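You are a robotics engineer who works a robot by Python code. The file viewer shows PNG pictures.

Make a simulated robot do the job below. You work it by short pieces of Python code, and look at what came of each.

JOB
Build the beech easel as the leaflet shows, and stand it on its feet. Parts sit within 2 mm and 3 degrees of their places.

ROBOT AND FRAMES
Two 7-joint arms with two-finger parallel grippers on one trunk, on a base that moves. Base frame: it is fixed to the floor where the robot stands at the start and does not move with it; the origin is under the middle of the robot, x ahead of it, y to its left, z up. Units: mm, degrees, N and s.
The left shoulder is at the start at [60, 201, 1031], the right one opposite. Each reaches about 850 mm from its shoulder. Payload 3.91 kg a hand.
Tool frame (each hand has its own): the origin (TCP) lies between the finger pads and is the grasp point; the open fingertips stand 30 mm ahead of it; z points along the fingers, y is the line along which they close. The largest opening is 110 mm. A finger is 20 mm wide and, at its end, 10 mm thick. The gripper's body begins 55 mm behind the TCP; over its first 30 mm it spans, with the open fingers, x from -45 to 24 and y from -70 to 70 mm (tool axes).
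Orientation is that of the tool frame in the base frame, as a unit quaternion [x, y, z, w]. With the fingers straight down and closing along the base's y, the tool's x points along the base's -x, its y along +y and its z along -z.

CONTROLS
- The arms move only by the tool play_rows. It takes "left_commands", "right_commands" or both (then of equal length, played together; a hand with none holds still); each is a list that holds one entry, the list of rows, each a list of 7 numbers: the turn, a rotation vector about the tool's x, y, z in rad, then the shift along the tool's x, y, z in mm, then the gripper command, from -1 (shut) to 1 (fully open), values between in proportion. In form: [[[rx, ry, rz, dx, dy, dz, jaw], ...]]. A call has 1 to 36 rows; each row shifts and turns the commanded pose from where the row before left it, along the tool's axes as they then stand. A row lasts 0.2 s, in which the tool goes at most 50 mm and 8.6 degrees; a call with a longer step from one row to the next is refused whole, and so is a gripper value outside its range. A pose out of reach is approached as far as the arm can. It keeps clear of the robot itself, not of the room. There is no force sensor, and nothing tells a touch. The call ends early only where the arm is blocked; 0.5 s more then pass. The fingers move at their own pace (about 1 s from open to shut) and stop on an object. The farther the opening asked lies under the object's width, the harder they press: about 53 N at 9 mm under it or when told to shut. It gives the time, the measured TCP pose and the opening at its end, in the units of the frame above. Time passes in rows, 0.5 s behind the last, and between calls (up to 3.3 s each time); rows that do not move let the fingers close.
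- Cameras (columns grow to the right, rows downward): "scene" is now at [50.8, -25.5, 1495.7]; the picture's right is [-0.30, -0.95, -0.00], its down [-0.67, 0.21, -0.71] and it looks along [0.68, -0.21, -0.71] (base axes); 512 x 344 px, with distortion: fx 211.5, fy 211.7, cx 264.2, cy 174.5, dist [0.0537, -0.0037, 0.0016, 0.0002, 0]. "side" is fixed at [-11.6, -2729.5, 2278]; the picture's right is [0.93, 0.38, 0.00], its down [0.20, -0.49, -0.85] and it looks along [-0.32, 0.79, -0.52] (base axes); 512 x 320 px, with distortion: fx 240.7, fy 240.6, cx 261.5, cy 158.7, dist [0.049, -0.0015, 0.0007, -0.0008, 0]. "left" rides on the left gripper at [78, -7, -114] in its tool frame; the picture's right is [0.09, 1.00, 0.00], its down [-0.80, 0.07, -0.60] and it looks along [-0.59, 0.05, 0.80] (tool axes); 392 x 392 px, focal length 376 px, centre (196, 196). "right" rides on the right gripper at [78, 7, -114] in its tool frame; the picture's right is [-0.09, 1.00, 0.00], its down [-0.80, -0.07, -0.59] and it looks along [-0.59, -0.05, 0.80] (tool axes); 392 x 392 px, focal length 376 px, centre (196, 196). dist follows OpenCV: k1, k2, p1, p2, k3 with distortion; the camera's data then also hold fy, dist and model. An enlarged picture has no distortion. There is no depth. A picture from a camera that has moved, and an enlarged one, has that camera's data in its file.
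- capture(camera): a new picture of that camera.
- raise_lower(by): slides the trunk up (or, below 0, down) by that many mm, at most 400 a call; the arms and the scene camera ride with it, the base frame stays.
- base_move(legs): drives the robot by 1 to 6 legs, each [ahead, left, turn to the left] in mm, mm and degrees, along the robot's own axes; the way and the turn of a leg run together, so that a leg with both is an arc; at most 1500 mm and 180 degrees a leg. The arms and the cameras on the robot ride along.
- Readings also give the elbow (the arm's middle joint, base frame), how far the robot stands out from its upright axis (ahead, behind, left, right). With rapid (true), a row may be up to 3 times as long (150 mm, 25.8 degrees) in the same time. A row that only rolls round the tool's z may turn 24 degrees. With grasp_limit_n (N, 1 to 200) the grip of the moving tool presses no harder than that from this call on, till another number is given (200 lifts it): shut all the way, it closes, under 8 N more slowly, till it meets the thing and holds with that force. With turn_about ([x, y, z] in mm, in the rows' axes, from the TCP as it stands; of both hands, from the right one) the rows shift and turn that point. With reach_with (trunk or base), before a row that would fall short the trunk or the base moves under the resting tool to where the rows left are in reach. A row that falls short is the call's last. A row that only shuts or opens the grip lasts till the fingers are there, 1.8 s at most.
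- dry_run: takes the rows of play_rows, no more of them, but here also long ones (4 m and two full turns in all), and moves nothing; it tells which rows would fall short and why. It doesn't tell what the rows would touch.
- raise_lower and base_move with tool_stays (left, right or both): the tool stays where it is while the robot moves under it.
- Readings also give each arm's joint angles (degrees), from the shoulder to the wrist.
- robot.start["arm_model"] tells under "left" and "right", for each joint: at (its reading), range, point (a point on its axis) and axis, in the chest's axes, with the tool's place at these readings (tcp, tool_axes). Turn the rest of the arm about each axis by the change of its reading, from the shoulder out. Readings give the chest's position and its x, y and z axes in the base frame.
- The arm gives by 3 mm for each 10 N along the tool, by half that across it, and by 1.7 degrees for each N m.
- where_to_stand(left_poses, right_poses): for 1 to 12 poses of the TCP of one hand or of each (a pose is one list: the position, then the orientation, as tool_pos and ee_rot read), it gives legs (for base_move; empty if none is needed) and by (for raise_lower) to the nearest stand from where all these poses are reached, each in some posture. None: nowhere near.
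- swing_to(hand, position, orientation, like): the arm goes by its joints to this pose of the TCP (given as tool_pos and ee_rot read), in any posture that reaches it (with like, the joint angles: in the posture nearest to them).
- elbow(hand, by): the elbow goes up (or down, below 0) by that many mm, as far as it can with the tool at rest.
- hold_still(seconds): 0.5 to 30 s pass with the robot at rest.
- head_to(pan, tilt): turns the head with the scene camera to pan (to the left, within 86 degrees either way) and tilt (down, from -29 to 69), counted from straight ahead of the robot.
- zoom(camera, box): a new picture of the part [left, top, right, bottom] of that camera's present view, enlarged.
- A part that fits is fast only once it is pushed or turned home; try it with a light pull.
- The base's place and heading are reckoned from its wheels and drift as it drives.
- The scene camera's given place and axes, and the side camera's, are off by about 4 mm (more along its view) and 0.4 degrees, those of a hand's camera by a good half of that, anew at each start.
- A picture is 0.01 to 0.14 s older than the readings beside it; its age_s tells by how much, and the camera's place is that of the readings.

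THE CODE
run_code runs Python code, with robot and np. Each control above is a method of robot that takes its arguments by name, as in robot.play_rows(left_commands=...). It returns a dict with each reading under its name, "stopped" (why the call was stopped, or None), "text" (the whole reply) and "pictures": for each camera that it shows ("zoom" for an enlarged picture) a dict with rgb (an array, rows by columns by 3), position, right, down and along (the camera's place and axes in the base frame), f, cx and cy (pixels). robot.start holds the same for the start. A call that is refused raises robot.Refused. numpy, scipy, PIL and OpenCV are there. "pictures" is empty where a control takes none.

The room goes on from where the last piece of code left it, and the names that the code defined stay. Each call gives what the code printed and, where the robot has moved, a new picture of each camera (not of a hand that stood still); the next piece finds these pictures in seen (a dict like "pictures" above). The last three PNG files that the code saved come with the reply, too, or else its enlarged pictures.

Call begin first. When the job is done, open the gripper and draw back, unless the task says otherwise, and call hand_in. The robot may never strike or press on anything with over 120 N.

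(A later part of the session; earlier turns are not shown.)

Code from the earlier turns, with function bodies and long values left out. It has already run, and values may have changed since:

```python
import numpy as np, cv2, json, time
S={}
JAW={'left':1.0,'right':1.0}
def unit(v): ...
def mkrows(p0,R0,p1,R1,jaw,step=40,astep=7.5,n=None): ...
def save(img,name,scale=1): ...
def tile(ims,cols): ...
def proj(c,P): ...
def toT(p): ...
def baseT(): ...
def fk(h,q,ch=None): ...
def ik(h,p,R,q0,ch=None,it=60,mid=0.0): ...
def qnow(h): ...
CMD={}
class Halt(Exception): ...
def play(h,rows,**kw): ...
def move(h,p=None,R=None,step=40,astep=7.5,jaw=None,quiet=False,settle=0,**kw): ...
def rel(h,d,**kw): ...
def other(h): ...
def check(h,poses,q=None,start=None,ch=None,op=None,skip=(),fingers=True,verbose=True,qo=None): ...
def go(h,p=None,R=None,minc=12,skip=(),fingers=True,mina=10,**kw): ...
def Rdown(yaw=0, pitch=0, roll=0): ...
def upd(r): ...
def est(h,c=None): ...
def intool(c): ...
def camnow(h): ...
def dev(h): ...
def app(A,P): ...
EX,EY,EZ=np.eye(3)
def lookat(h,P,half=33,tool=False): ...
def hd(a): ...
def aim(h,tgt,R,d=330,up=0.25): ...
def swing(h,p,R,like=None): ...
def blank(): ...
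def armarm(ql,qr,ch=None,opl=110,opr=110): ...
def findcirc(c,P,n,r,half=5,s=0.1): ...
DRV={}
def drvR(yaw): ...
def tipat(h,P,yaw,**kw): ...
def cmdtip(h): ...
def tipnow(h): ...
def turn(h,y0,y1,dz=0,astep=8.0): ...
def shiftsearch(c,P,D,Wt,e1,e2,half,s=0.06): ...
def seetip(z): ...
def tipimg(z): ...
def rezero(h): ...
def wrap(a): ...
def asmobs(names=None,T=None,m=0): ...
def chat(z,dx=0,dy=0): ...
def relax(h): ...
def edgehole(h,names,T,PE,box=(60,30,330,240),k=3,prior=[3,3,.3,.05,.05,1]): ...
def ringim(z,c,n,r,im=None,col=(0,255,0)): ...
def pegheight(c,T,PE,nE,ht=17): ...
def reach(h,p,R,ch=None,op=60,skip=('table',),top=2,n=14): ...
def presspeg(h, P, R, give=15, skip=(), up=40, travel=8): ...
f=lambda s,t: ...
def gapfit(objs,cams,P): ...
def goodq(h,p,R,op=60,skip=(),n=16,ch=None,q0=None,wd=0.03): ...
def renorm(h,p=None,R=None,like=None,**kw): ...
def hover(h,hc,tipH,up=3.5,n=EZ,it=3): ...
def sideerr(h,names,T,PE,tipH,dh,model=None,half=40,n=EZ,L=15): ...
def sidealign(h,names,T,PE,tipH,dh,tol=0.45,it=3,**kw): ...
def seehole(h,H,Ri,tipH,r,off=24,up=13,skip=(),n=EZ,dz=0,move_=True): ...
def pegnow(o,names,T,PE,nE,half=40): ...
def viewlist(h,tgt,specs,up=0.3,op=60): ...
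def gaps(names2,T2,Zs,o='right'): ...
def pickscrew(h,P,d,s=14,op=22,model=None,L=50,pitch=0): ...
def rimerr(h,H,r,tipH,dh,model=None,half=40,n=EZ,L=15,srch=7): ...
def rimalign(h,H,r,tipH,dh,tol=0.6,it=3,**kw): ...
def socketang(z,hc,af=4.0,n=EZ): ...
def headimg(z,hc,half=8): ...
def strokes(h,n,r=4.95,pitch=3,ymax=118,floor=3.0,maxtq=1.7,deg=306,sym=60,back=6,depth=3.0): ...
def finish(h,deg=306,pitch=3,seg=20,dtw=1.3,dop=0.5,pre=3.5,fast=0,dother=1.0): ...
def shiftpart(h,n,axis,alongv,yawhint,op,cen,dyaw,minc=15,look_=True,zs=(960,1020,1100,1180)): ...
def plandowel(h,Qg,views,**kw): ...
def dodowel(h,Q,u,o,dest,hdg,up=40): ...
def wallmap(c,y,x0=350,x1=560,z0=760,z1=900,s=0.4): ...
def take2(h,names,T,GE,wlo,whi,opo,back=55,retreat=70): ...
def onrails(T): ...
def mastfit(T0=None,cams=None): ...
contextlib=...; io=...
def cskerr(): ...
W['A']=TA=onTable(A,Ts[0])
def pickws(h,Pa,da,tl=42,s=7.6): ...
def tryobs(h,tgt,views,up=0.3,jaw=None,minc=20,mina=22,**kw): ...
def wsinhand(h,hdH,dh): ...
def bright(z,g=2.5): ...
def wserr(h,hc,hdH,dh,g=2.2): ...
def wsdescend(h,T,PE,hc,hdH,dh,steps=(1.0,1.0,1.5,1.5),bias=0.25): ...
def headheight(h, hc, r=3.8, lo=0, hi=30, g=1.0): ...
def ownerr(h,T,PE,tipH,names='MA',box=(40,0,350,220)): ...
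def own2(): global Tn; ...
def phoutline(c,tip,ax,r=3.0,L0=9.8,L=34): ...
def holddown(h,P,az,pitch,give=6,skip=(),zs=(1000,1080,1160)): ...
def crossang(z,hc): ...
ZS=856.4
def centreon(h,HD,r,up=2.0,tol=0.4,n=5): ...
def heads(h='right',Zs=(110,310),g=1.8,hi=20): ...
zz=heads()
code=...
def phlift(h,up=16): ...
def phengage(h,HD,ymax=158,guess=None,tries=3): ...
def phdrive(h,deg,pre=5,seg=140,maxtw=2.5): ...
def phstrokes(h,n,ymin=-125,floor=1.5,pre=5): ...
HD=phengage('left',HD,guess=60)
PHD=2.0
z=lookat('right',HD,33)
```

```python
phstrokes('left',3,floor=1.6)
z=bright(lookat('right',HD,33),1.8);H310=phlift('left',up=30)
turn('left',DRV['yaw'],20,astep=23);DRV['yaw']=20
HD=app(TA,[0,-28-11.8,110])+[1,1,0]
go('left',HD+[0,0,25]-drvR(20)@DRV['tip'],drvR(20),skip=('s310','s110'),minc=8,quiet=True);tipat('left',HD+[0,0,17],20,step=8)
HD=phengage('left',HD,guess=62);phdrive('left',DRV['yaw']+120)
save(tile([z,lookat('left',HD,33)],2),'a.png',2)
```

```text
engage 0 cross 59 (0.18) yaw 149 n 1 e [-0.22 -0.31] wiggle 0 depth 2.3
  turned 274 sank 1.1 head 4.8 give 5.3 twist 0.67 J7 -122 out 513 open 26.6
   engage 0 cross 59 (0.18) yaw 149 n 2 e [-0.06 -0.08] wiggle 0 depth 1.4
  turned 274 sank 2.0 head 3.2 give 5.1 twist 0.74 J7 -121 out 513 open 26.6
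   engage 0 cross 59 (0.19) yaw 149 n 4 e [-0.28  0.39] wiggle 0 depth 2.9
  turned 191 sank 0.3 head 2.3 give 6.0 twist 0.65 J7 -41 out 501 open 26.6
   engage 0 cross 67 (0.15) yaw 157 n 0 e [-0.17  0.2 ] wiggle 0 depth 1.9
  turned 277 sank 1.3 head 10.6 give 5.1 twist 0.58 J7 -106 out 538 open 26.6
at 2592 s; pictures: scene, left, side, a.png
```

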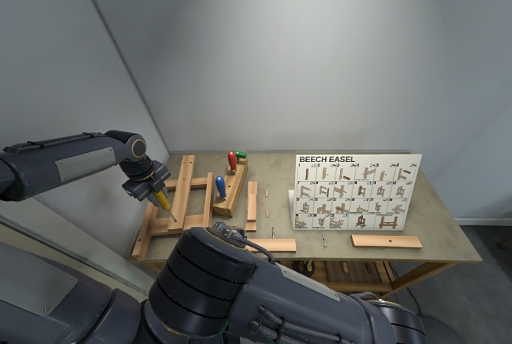

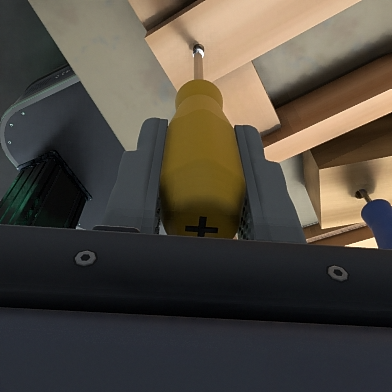

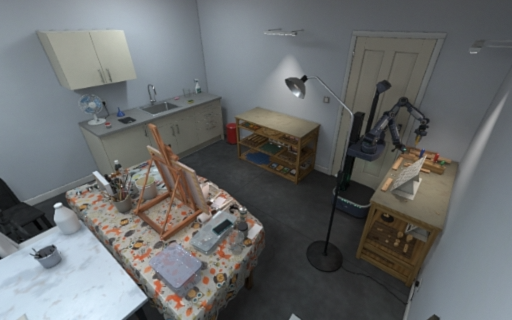

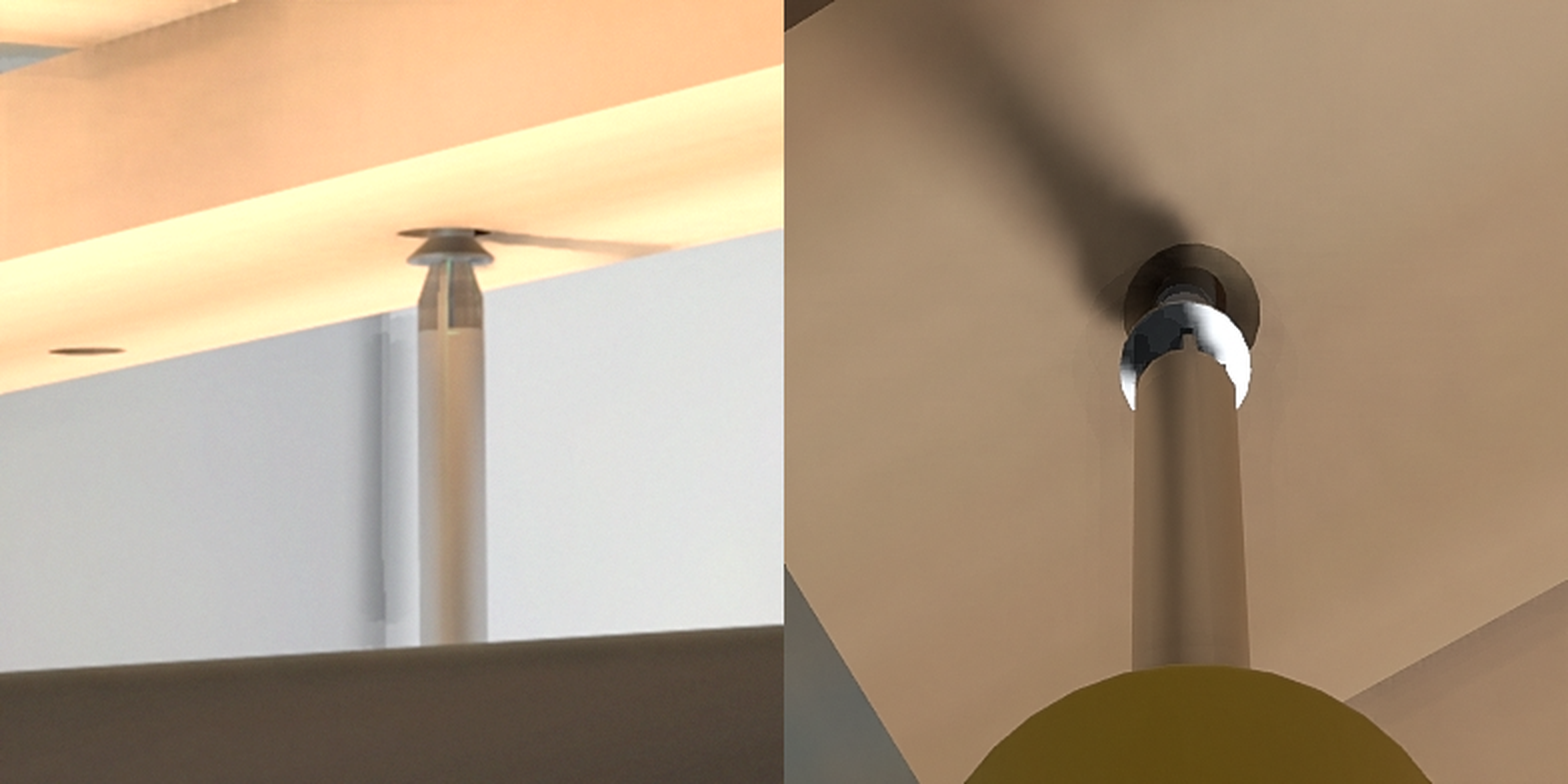

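```python
phstrokes('left',3,ymin=-118,floor=1.6);print(toT(S['left_elbow']));blank()
```

```text
engage 0 cross 64 (0.16) yaw 153 n 4 e [-0.22  0.33] wiggle 0 depth 2.3
  turned 271 sank 0.9 head 9.4 give 5.8 twist 0.50 J7 -102 out 549 open 26.6
   engage 0 cross 65 (0.15) yaw 155 n 4 e [-0.51 -0.76] wiggle 0 depth 3.0
  turned 273 sank 0.5 head 7.9 give 5.9 twist 0.40 J7 -100 out 560 open 26.6
   engage 0 cross 65 (0.16) yaw 155 n 1 e [-0.15  0.27] wiggle 0 depth 1.8
  turned 273 sank 1.6 head 6.5 give 5.2 twist 0.57 J7 -99 out 570 open 26.6
[ 340.93  493.11 1352.6 ]
at 2635 s; pictures: scene, left, side
```

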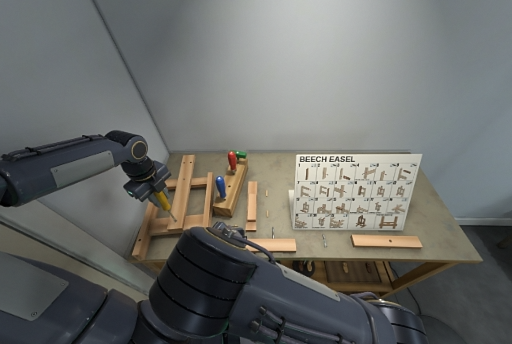

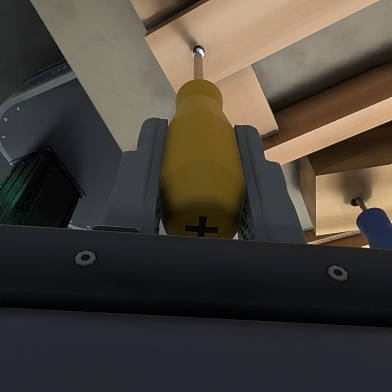

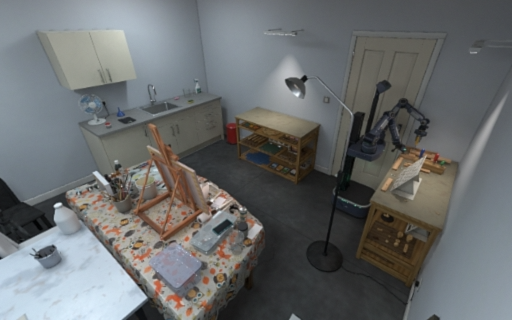

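```python
print(dev('left'))
HD=phlift('left');turn('left',DRV['yaw'],-28,astep=15);DRV['yaw']=-28;print(toT(S['left_elbow']),qnow('left'))
def elbowin(h,ymax):
    for i in range(3):
        el=toT(S[h+'_elbow'])
        if el[1]<ymax: break
        p0=CMD[h];e0=dev(h)[0];r=upd(robot.elbow(hand=h,by=float(min(45,(el[1]-ymax)*0.7+8))));CMD[h]=(est(h)[0],p0[1])
        print('   elbow',el.round(),'->',toT(S[h+'_elbow']).round(),r['stopped'],dev(h)[1])
elbowin('left',390);print(qnow('left'),armarm(qnow('left'),qnow('right'),None,27,0))
check('left',[(cmdtip('left')-drvR(y)@DRV['tip'],drvR(y)) for y in (60,155,60,-28,-118)],skip=('s110','s310','a_MA','a_LR'));
```

```text
(array([ 1.19, -0.37,  5.16]), array([0.22, 0.1 , 0.57]))
[ 330.77  452.76 1387.  ] [ 41.6  20.8  36.5 103.1 -36.4  61.8 -16.8]
   elbow [ 331.  453. 1387.] -> [ 355.  346. 1427.] None [-0.13 -0.06 -0.04]
[-16.4  20.6 -35.9 103.1  -8.1  53.6 -40.5] 49.32832923627953
chk [ 607.  398. 1039.] ikerr 0.3 clear 79 table:held arm 27 [-32.  27. -57. 103.   4.  53.  37.]
chk [ 607.  398. 1039.] ikerr 0.3 clear 79 table:held arm -15 [-41.  43. -80. 102.  28.  60. 112.]
chk [ 607.  398. 1039.] ikerr 0.0 clear 79 table:held arm -11 [-32.  27. -57. 103.   4.  53.  38.]
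chk [ 607.  398. 1039.] ikerr 0.3 clear 79 table:held arm 30 [-16.  21. -35. 103.  -9.  54. -40.]
chk [ 607.  398. 1039.] ikerr 0.1 clear 58 leftwall:68 arm 50 [  -2.   19.  -18.  102.  -16.   56. -123.]
at 2640 s; pictures: scene, left, side
```

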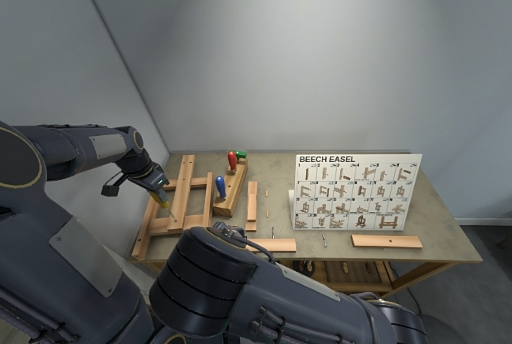

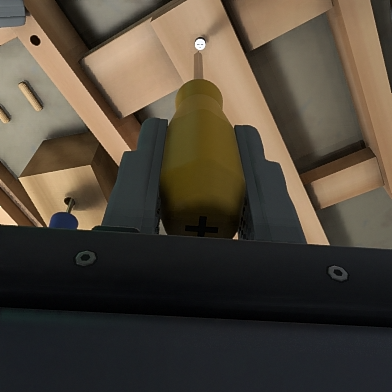

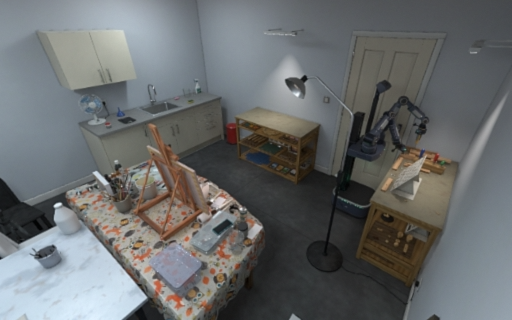

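```python
code='''
def qelbow(h,p,R,ytar,q=None):
    q=qnow(h) if q is None else q
    for i in range(80):
        pp,RR,pts,axs=fk(h,q);ey=ytar-pts[3][1]
        if abs(ey)<2:break
        J=np.vstack([np.cross(axs,pp-pts).T,axs.T*200]);n=np.linalg.svd(J)[2][-1]
        d=fk(h,q+n*0.5)[2][3][1]-pts[3][1];q,e=ik(h,p,R,q+n*np.clip(ey/(d*2+1e-9),-3,3),it=8)
    return q
def setelbow(h,ytar,up=25):
    p0,R0=CMD[h];rel(h,[0,0,up],quiet=True);p,R=CMD[h];q=qelbow(h,p,R,ytar);q0=qnow(h)
    n=int(np.ceil(np.abs(q-q0).max()/25));y0=fk(h,q0)[2][3][1]
    for i in range(1,n+1):
        qi=qelbow(h,p,R,y0+(ytar-y0)*i/n)
        with contextlib.redirect_stdout(io.StringIO()): swing(h,p,R,qi)
    move(h,p0,R0,quiet=True,step=12);print('   elbow set',toT(S[h+'_elbow']).round())
'''
exec(code);open('/workdir/lib56.py','w').write(code)
setelbow('left',395);print(qnow('left'))
check('left',[(cmdtip('left')-drvR(y)@DRV['tip'],drvR(y)) for y in (60,155,60,-28,-118)],skip=('s110','s310','a_MA','a_LR'));
```

```text
elbow set [ 341.  394. 1418.]
[  8.4  17.4  -4.6 103.  -21.2  56.2 -29.3]
chk [ 607.  398. 1039.] ikerr 0.1 clear 79 table:held arm 57 [ -4.  19. -20. 103. -17.  55.  56.]
chk [ 607.  398. 1039.] ikerr 0.1 clear 79 table:held arm 46 [-18.  22. -38. 102.  -8.  55. 143.]
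chk [ 607.  398. 1039.] ikerr 0.2 clear 79 table:held arm 47 [ -4.  19. -19. 103. -17.  55.  56.]
chk [ 607.  398. 1039.] ikerr 0.2 clear 79 table:held arm 58 [  9.  18.  -4. 103. -22.  56. -29.]
chk [ 607.  398. 1039.] ikerr 0.1 clear 58 leftwall:68 arm 65 [  20.   19.   10.  102.  -26.   59. -115.]
at 2644 s; pictures: scene, side
```

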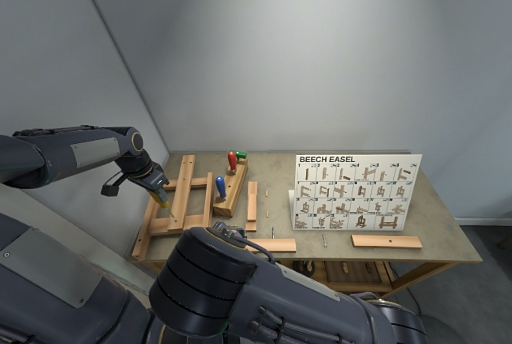

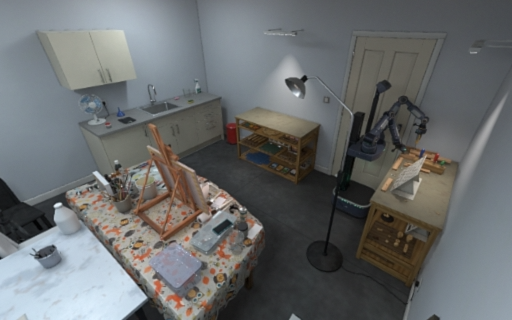

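```python
HD=phengage('left',HD,guess=65);phdrive('left',DRV['yaw']+118)
phstrokes('left',2,ymin=-118,floor=1.6);print(toT(S['left_elbow']))
save(lookat('left',HD,33)['rgb'],'a.png',2)
```

```text
engage 0 cross 65 (0.16) yaw 155 n 4 e [ 0.02 -0.07] wiggle 0 depth 2.1
  turned 273 sank 1.2 head 5.2 give 5.1 twist 0.48 J7 -112 out 499 open 26.6
   engage 0 cross 66 (0.16) yaw 155 n 0 e [ 0.02 -0.22] wiggle 0 depth 1.5
  turned 273 sank 2.2 head 3.5 give 4.8 twist 0.71 J7 -110 out 504 open 26.6
   engage 0 cross 66 (0.16) yaw 156 n 4 e [-0.08  0.46] wiggle 1 depth 1.4
  turned 274 sank 1.6 head 2.3 give 5.1 twist 0.80 J7 -108 out 517 open 26.6
[ 344.34  446.6  1382.7 ]
at 2686 s; pictures: scene, left, side, a.png
```

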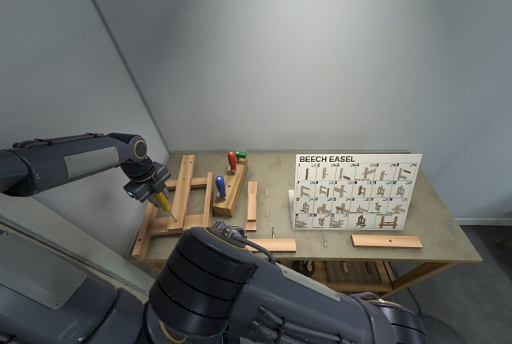

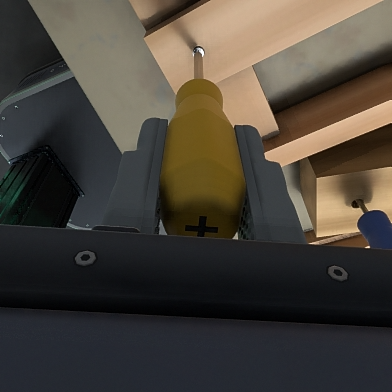

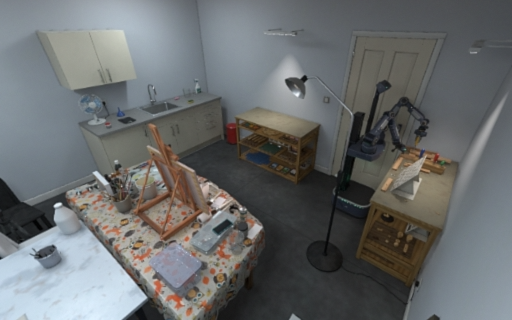

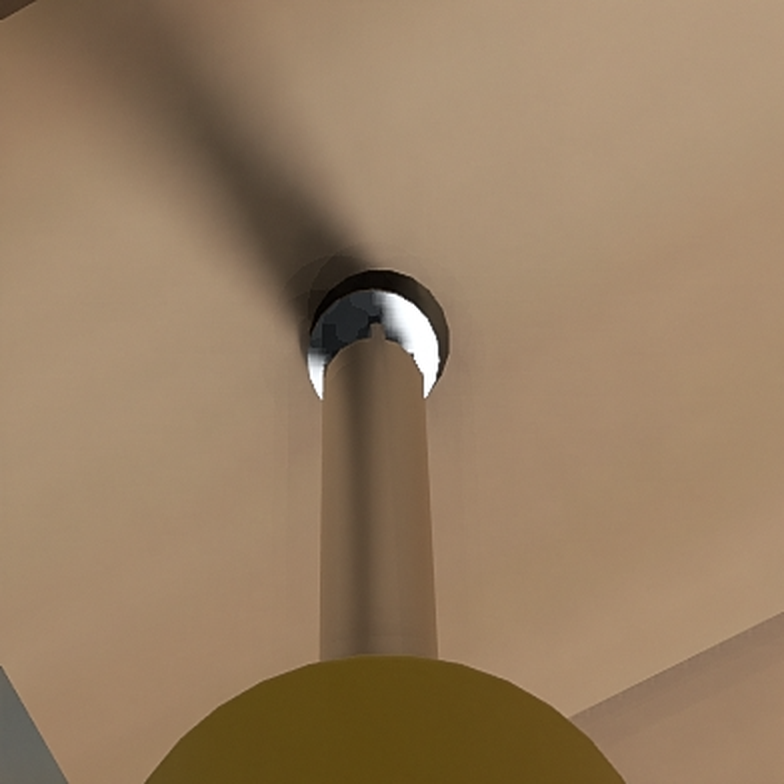

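```python
HD=phlift('left');HD=phengage('left',HD,guess=DRV['yaw']+3)
t=finish('left',DRV['yaw']+118,1.8,seg=25,dtw=0.7,pre=7,fast=120);print(t,baseT()[1]+S['stands out'][2])
save(lookat('left',HD,33)['rgb'],'a.png',2)
```

```text
engage 0 cross 66 (0.17) yaw 156 n 4 e [0.31 0.77] wiggle 0 depth 1.8
left cmd [ 606.72  399.94 1009.06] err [ 2.01 -1.09  6.63] ang [ 0.05 -0.04  0.17] open 26.6
120: z856.7 tw0.57 o-0.05 j26.6 | 145: z856.6 tw0.54 o-0.03 j26.6 | 170: z856.6 tw0.73 o-0.06 j26.6 | 195: z856.1 tw0.79 o-0.06 j26.6 | 220: z855.6 tw0.78 o-0.11 j26.6 | 245: z855.5 tw0.78 o-0.05 j26.6 | 270: z855.1 tw0.66 o-0.08 j26.6 | 273: z855.3 tw0.67 o-0.08 j26.6
False 528.7287170335044
at 2708 s; pictures: scene, side, a.png
```

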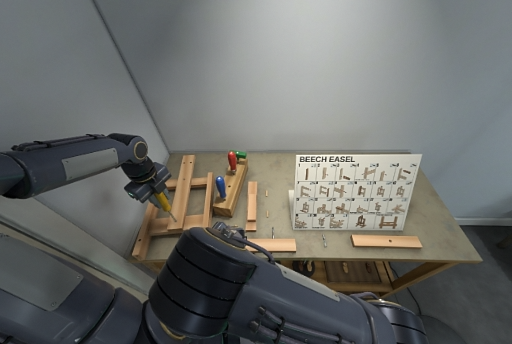

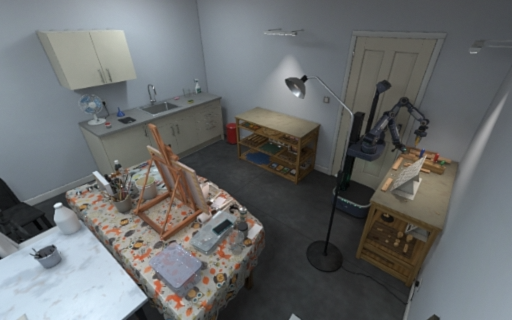

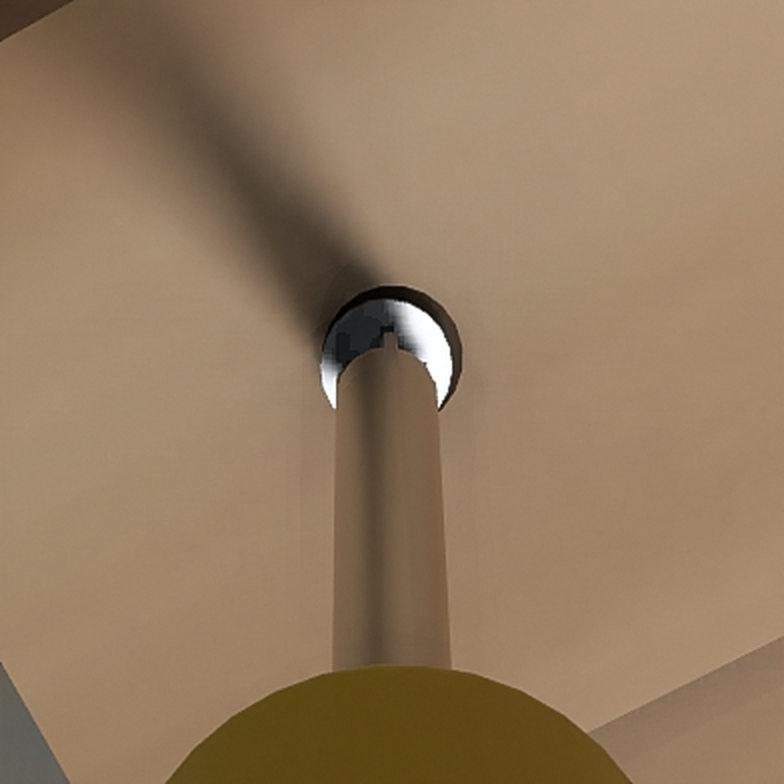

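```python
HD=phlift('left');turn('left',DRV['yaw'],-25,astep=15);DRV['yaw']=-25;setelbow('left',395)
HD=phengage('left',HD,guess=66)
t=finish('left',DRV['yaw']+118,1.8,seg=15,dtw=0.7,pre=8,fast=60);print(t,baseT()[1]+S['stands out'][2])
save(lookat('left',HD,33)['rgb'],'a.png',2)
```

```text
elbow set [ 345.  396. 1411.]
   engage 0 cross 66 (0.16) yaw 156 n 4 e [ 0.22 -0.39] wiggle 0 depth 2.4
left cmd [ 607.17  397.89 1006.28] err [-0.83  0.64  8.15] ang [ 0.03 -0.43 -0.18] open 26.6
60: z855.0 tw0.99 o-0.05 j26.6 | 75: z855.2 tw0.76 o-0.05 j26.6 | 90: z855.4 tw0.82 o-0.04 j26.6 | 105: z855.0 tw1.07 o-0.08 j26.6 | 120: z854.9 tw0.90 o-0.05 j26.6 | 135: z855.3 tw0.92 o-0.05 j26.6 | 150: z854.8 tw0.90 o-0.05 j26.6 | 165: z855.0 tw0.69 o-0.05 j26.6 | 180: z854.5 tw0.80 o-0.05 j26.6 | 195: z854.7 tw0.75 o-0.05 j26.6 | 210: z854.4 tw0.99 o-0.05 j26.6 | 225: z854.7 tw0.91 o-0.06 j26.6 | 240: z854.7 tw0.84 o-0.03 j26.6 | 255: z854.6 tw0.95 o-0.08 j26.6 | 270: z854.5 tw1.19 o-0.05 j26.6 | 274: z854.1 tw1.24 o-0.05 j26.6
False 499.7287170335044
at 2738 s; pictures: scene, side, a.png
```

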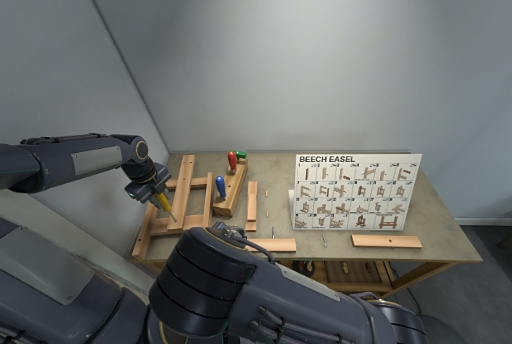

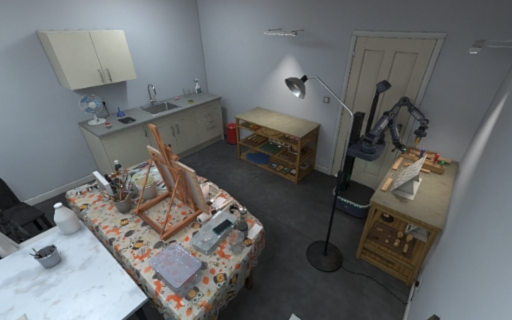

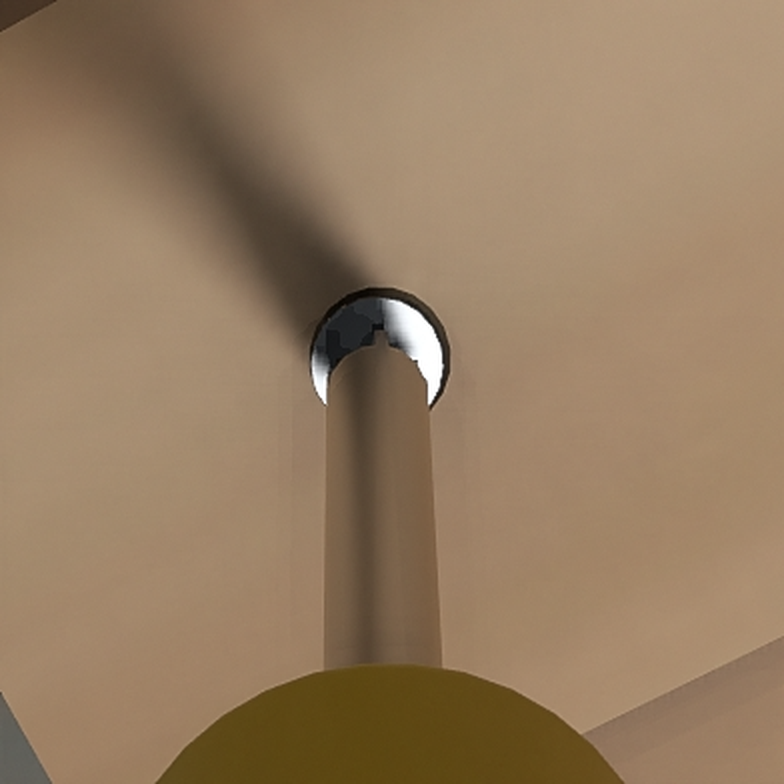

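```python
def snug(h,n,step=8,lim=1.6):
    for i in range(n):
        y=DRV['yaw'];turn(h,y,y-step,dz=-1.8*step/360,astep=4);DRV['yaw']=y-step;e,a=dev(h)
        print('  yaw %.0f z %.1f give %.1f twist %.2f other %.2f open %.1f J7 %.0f'%(DRV['yaw'],tipnow(h)[2],e[2],a[2],dev(other(h))[1][2],S[h+'_opening'],qnow(h)[6]))
        if a[2]>=lim: return True
    return False
print(snug('left',5));save(lookat('left',HD,33)['rgb'],'a.png',2)
```

```text
yaw -126 z 854.0 give 8.2 twist 1.22 other -0.08 open 26.6 J7 -118
  yaw -134 z 854.3 give 8.5 twist 0.95 other -0.05 open 26.6 J7 -126
  yaw -142 z 854.8 give 9.1 twist 1.30 other -0.08 open 26.7 J7 -133
  yaw -150 z 855.2 give 9.5 twist 0.91 other -0.02 open 26.7 J7 -141
  yaw -158 z 855.0 give 9.4 twist 0.38 other -0.05 open 27.1 J7 -148
False
at 2743 s; pictures: scene, left, side, a.png
```

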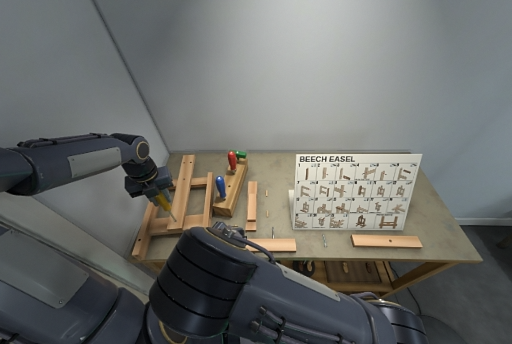

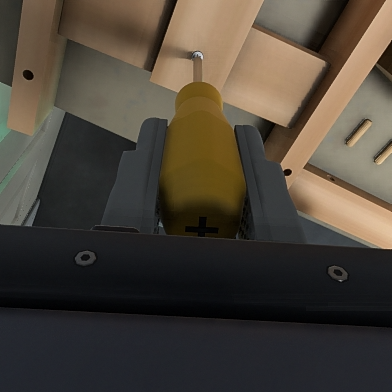

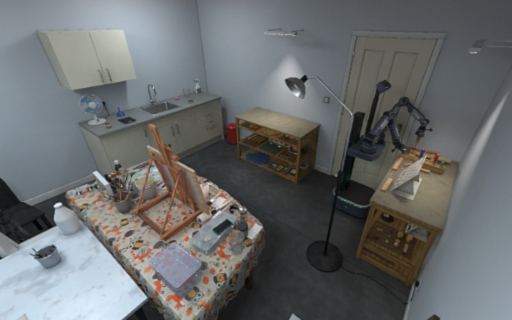

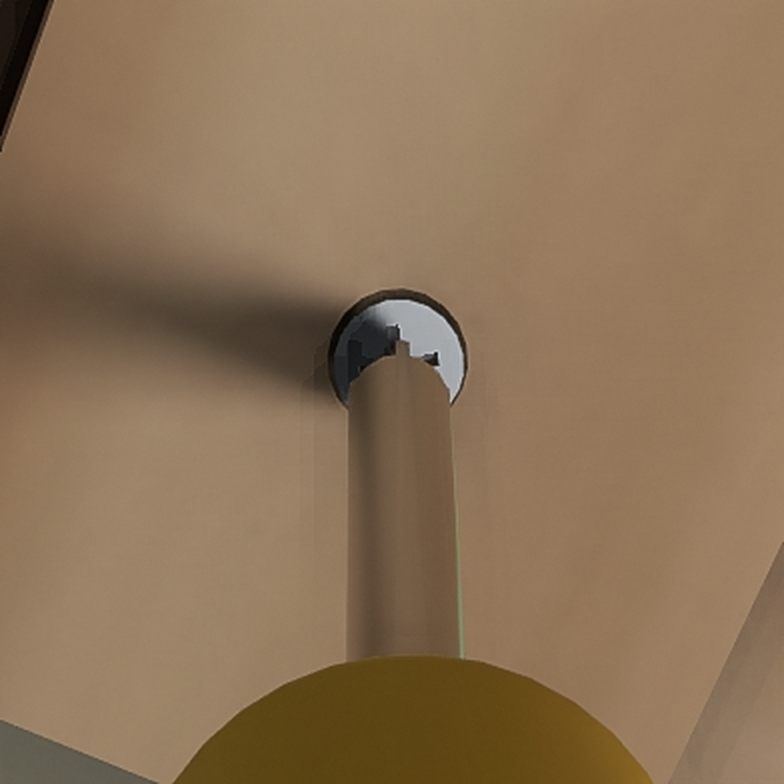

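```python
turn('left',DRV['yaw'],DRV['yaw']+16,astep=8);DRV['yaw']+=16
HD=phlift('left');play('left',[[0,0,0,0,0,0,-1]]*2);rezero('left')
z=lookat('left',HD,33);tp,sc=seetip(z);print(tp,DRV['tip'],sc,S['left_opening'])
hc,rr,q=findcirc(z,HD,EZ,3.8,half=4);print(crossang(z,hc),q)
save(tile([cv2.resize(tipimg(z),(392,392)),headimg(z,hc)],2),'a.png',2)
```

```text
[  0.72   0.18 159.04] [  2.92   0.1  159.04] 0.15064945773171814 26.9
(np.float64(37.75430255274971), np.float64(0.25239514736368013)) 1.0
at 2745 s; pictures: scene, left, side, a.png
```

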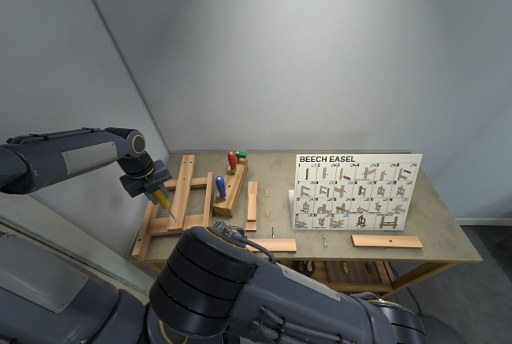

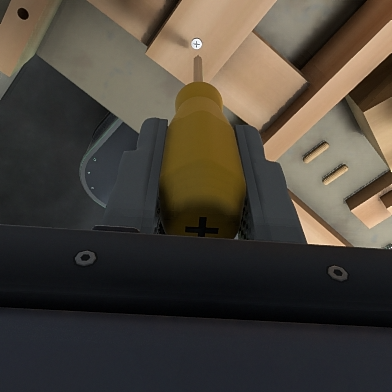

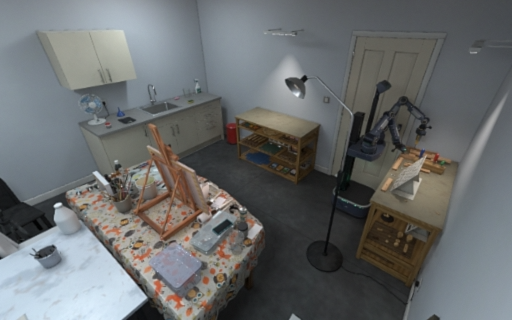

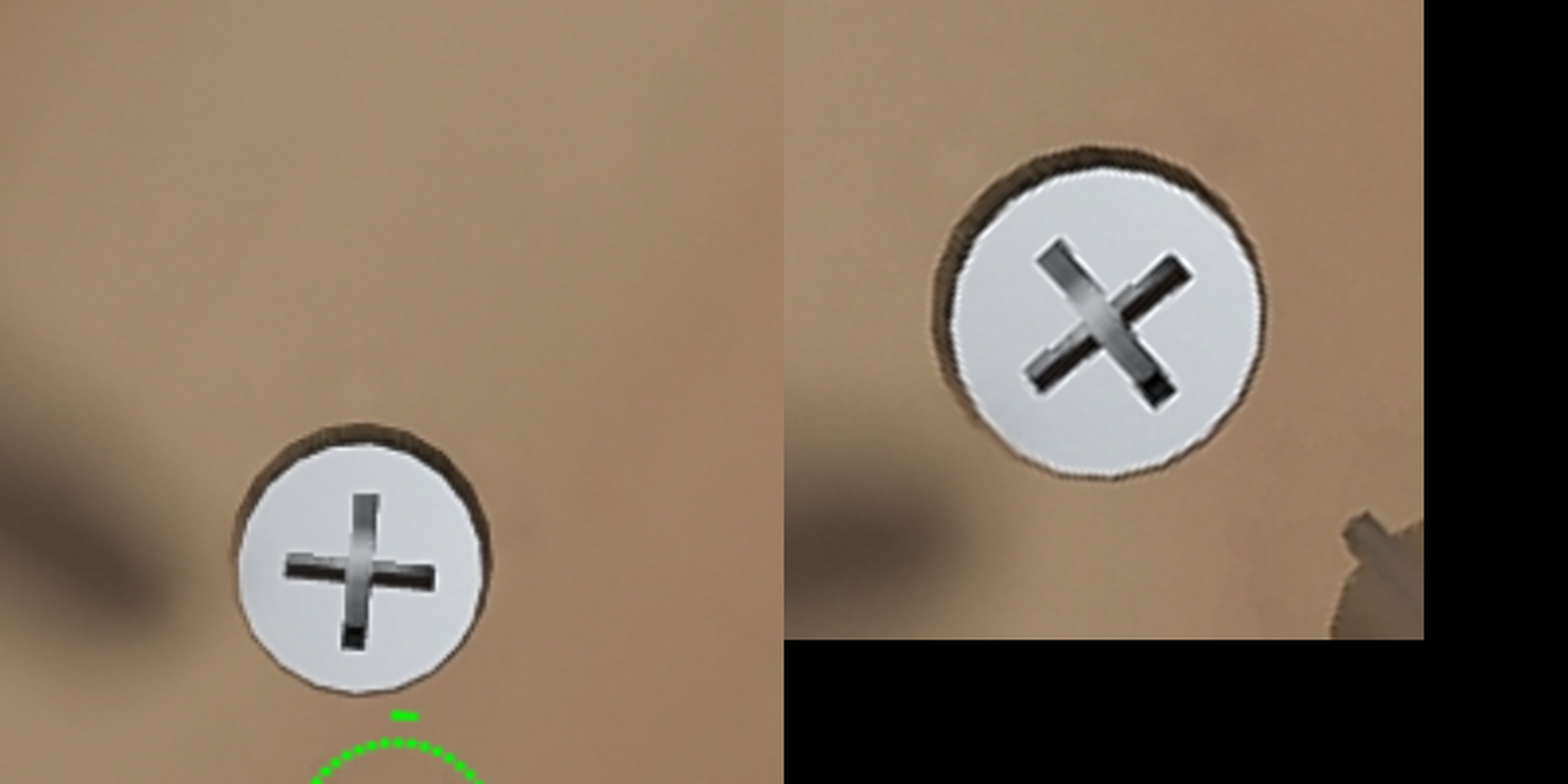

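```python
rel('left',[0,0,25],quiet=True);turn('left',DRV['yaw'],0,astep=15);DRV['yaw']=0;play('left',[[0,0,0,0,0,0,-1]]*2)
z=lookat('left',DRV['tip'],33,tool=True);c=intool(z)
P,D,Wt=phoutline(c,DRV['tip'],DRV['ax']);sh,sc=shiftsearch(c,P,D,Wt,EX,EY,7,0.12);print(DRV['tip']+sh,sc);DRV.update(tip=DRV['tip']+sh);DRV['ax']=unit(DRV['tip'])
tp,sc=seetip(z);DRV.update(tip=tp,ax=unit(tp));print(tp,sc);save(tipimg(z),'b.png',2)
rel('right',[-1,-1,8],step=4,quiet=True);rel('right',[-25,-25,35],quiet=True)
H=app(TA,[0,-28,110]);R=Rdown(62,45);go('right',aim('right',H,R,330,0.42),R,quiet=True,settle=2,minc=10,jaw=70);print(camnow('right')['position'])
zz=heads()
```

```text
[ -0.12   0.18 159.04] 0.2879589454464944
[ -0.28   0.14 159.04] 0.29769464613670377
[ 468.42  153.09 1030.93]
at 2752 s; pictures: scene, right, left, side, b.png, a.png
```

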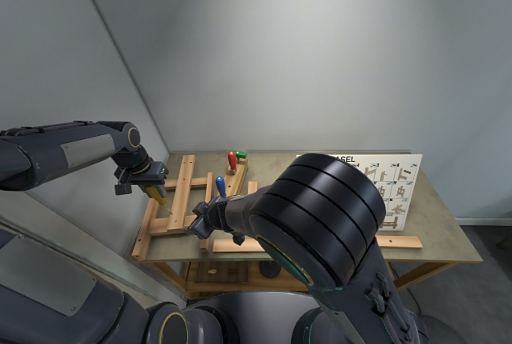

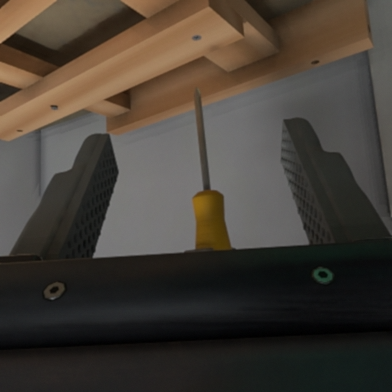

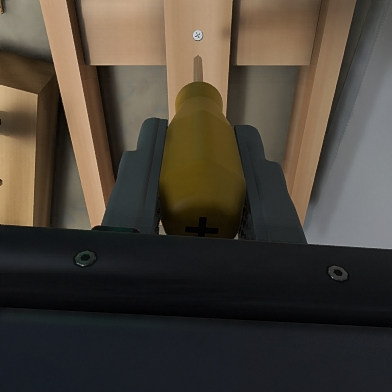

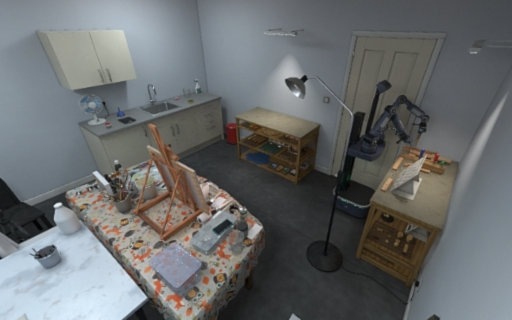

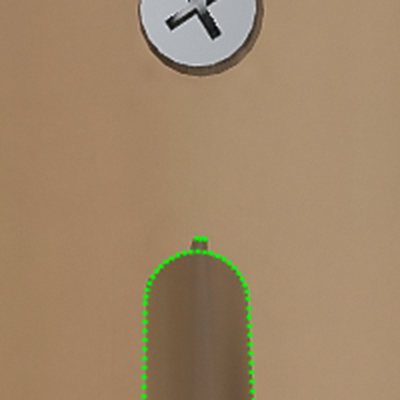

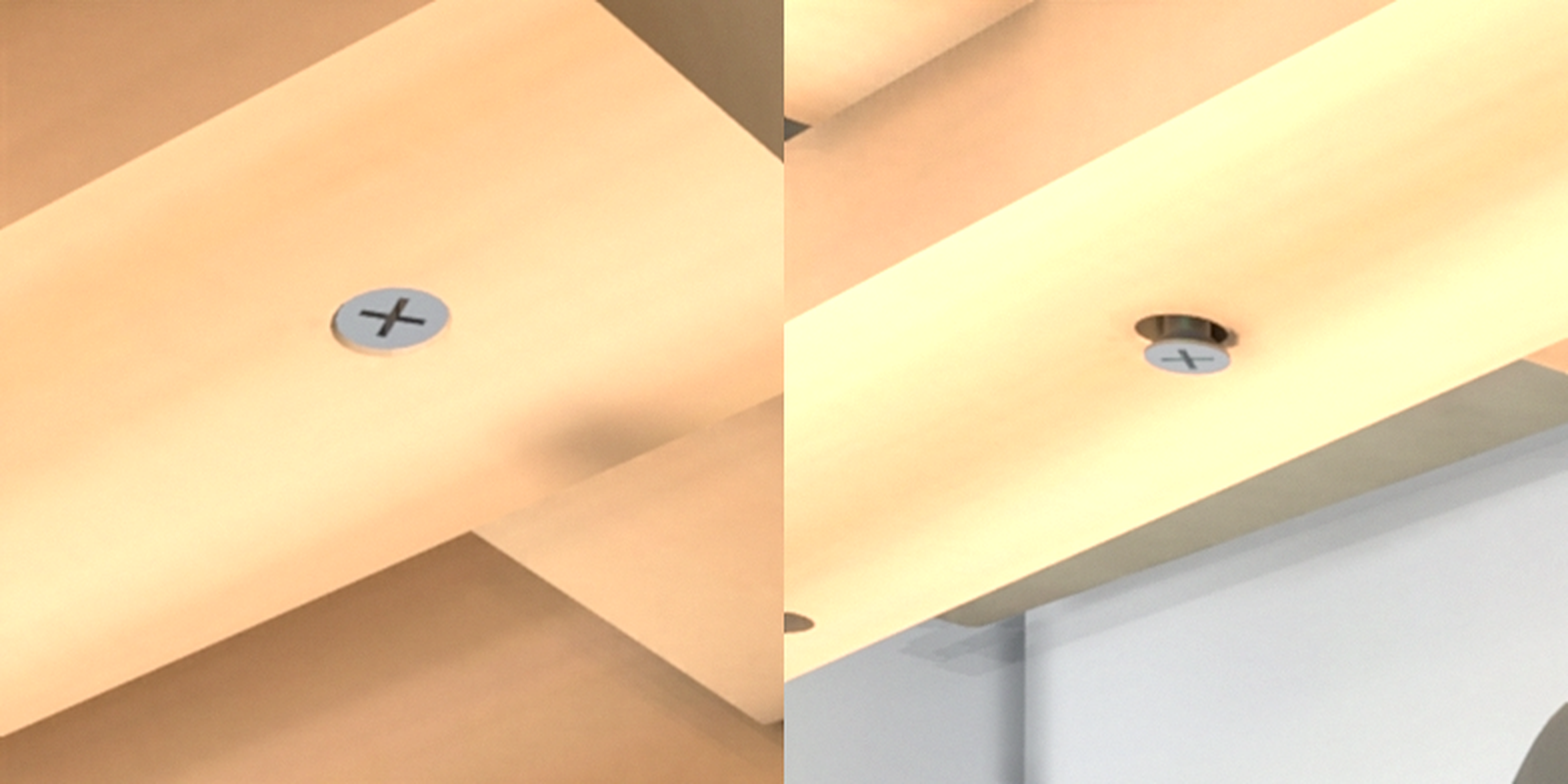

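```python
holddown('right',app(TA,[110,-28,22]),58,42,give=6)
if dev('right')[0][2]<4.5: rel('right',(hd(58)*0.2-EZ)*(6-dev('right')[0][2]),step=2,quiet=True,settle=1)
HD=app(TA,[0,-28-2.9,310])+[0.5,0.5,0]
go('left',HD+[0,0,30]-drvR(0)@DRV['tip'],drvR(0),skip=('s310','s110'),minc=8,quiet=True);tipat('left',HD+[0,0,17],0,step=8);print(toT(S['left_elbow']))
HD=phengage('left',HD,guess=49);phdrive('left',DRV['yaw']+122,pre=6)
z=bright(lookat('right',HD,33),1.8);save(tile([z,lookat('left',HD,33)],2),'a.png',2)
```

```text
touch at -0.025822544875495623
right cmd [522.07 270.5  879.44] err [-0.12 -0.43  5.37] ang [ 0.21  0.14 -0.19] open 0.0
(array([-0.12, -0.43,  5.37]), array([ 0.21,  0.14, -0.19]))
[ 501.5   384.21 1301.5 ]
   engage 0 cross 51 (0.16) yaw 141 n 0 e [-0.04 -0.14] wiggle 0 depth 4.5
  turned 263 sank 0.1 head 0.3 give 7.2 twist 0.98 J7 -119 out 513 open 26.9
at 2772 s; pictures: scene, right, left, side, a.png
```

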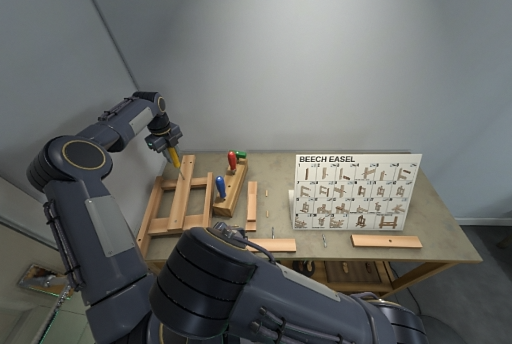

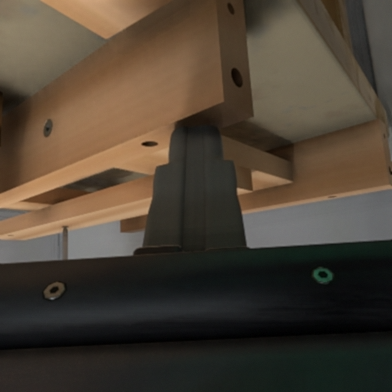

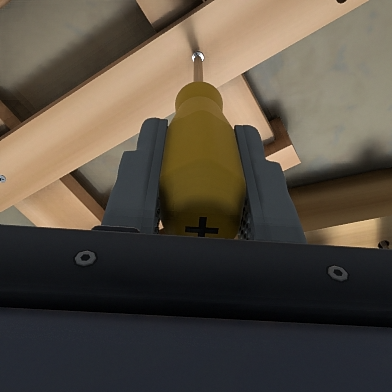

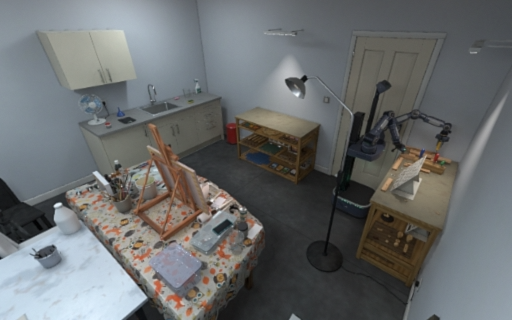

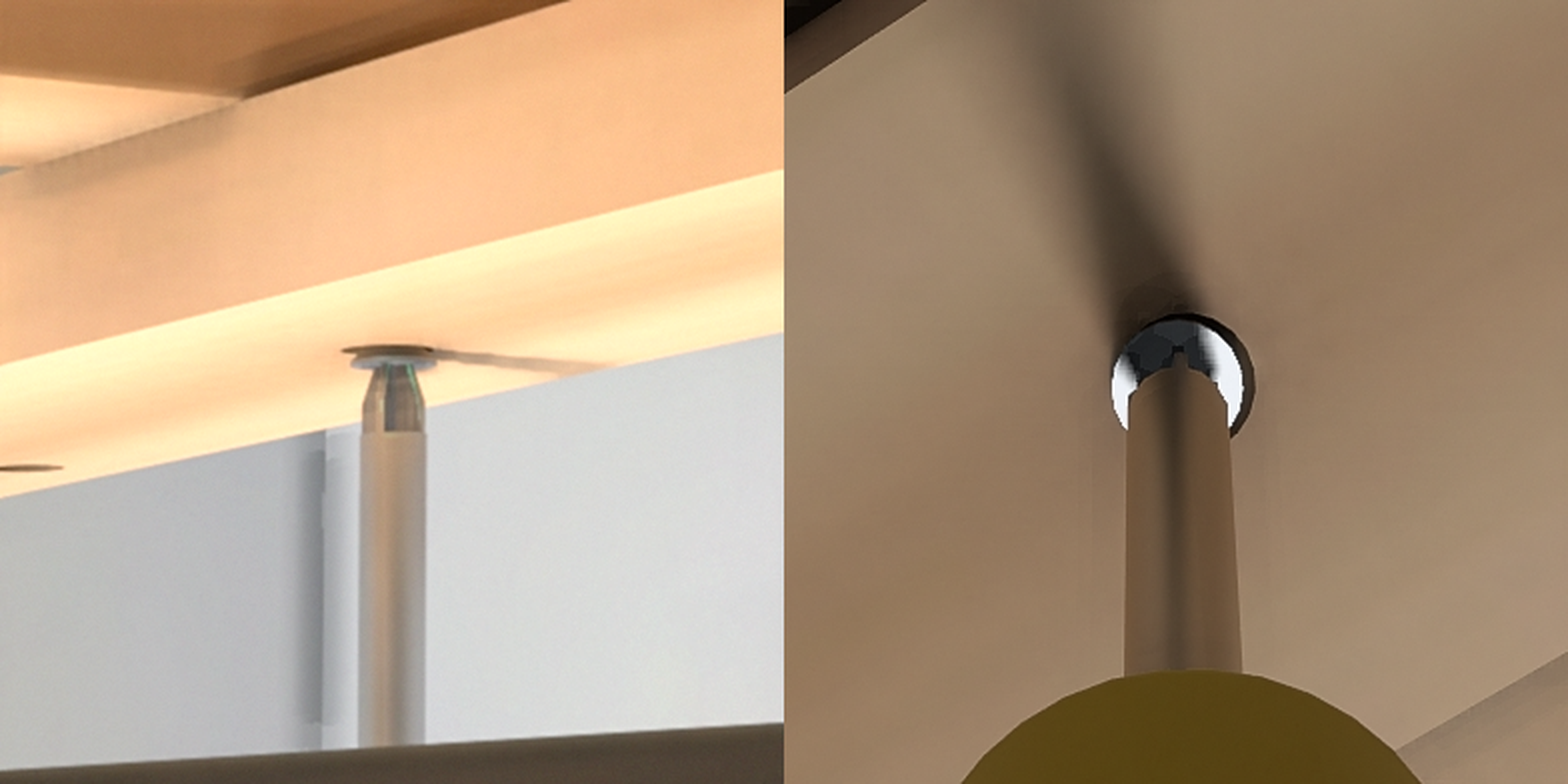

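```python
def seat(h,fast,ymin,pre=10,step=10,lim=1.35):
    play(h,mkrows(*CMD[h],CMD[h][0]+[0,0,dev(h)[0][2]-pre],CMD[h][1],JAW[h],step=3))
    if fast: y=DRV['yaw'];turn(h,y,y-fast,dz=-1.8*fast/360,astep=12);DRV['yaw']=y-fast
    zs=[];out=[];o0=S[h+'_opening'];res=False
    while DRV['yaw']-step>=ymin:
        y=DRV['yaw'];turn(h,y,y-step,dz=-1.8*step/360,astep=5);DRV['yaw']=y-step;e,a=dev(h);zs.append(tipnow(h)[2])
        out.append('%.0f: z%.1f tw%.2f j%.1f'%(DRV['yaw'],zs[-1],a[2],S[h+'_opening']))
        if a[2]>=lim or (len(zs)>3 and zs[-1]>np.median(zs[-5:-1])+0.75) or S[h+'_opening']>o0+0.25: res=True;break
    print(' | '.join(out));return res
PHD=2.8
HD=phlift('left');HD[2]=ZS+1.1;HD=phengage('left',HD,guess=DRV['yaw']+3)
print(seat('left',130,-150),baseT()[1]+S['stands out'][2])
z=bright(lookat('right',HD,33),1.8);save(tile([z,lookat('left',HD,33)],2),'a.png',2)
```

```text
engage 0 cross 63 (0.18) yaw 152 n 3 e [-0.03 -0.39] wiggle 0 depth 2.6
12: z854.1 tw0.85 j26.9 | 2: z854.0 tw0.95 j26.9 | -8: z854.2 tw1.01 j26.9 | -18: z854.3 tw1.13 j26.9 | -28: z854.7 tw1.20 j26.9 | -38: z854.2 tw1.08 j26.9 | -48: z853.4 tw1.01 j26.9 | -58: z854.2 tw1.13 j26.9 | -68: z853.8 tw0.84 j26.9 | -78: z853.8 tw0.76 j26.9 | -88: z854.0 tw0.92 j26.9 | -98: z855.0 tw1.02 j26.9
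True 518.7287170335044
at 2795 s; pictures: scene, left, side, a.png
```

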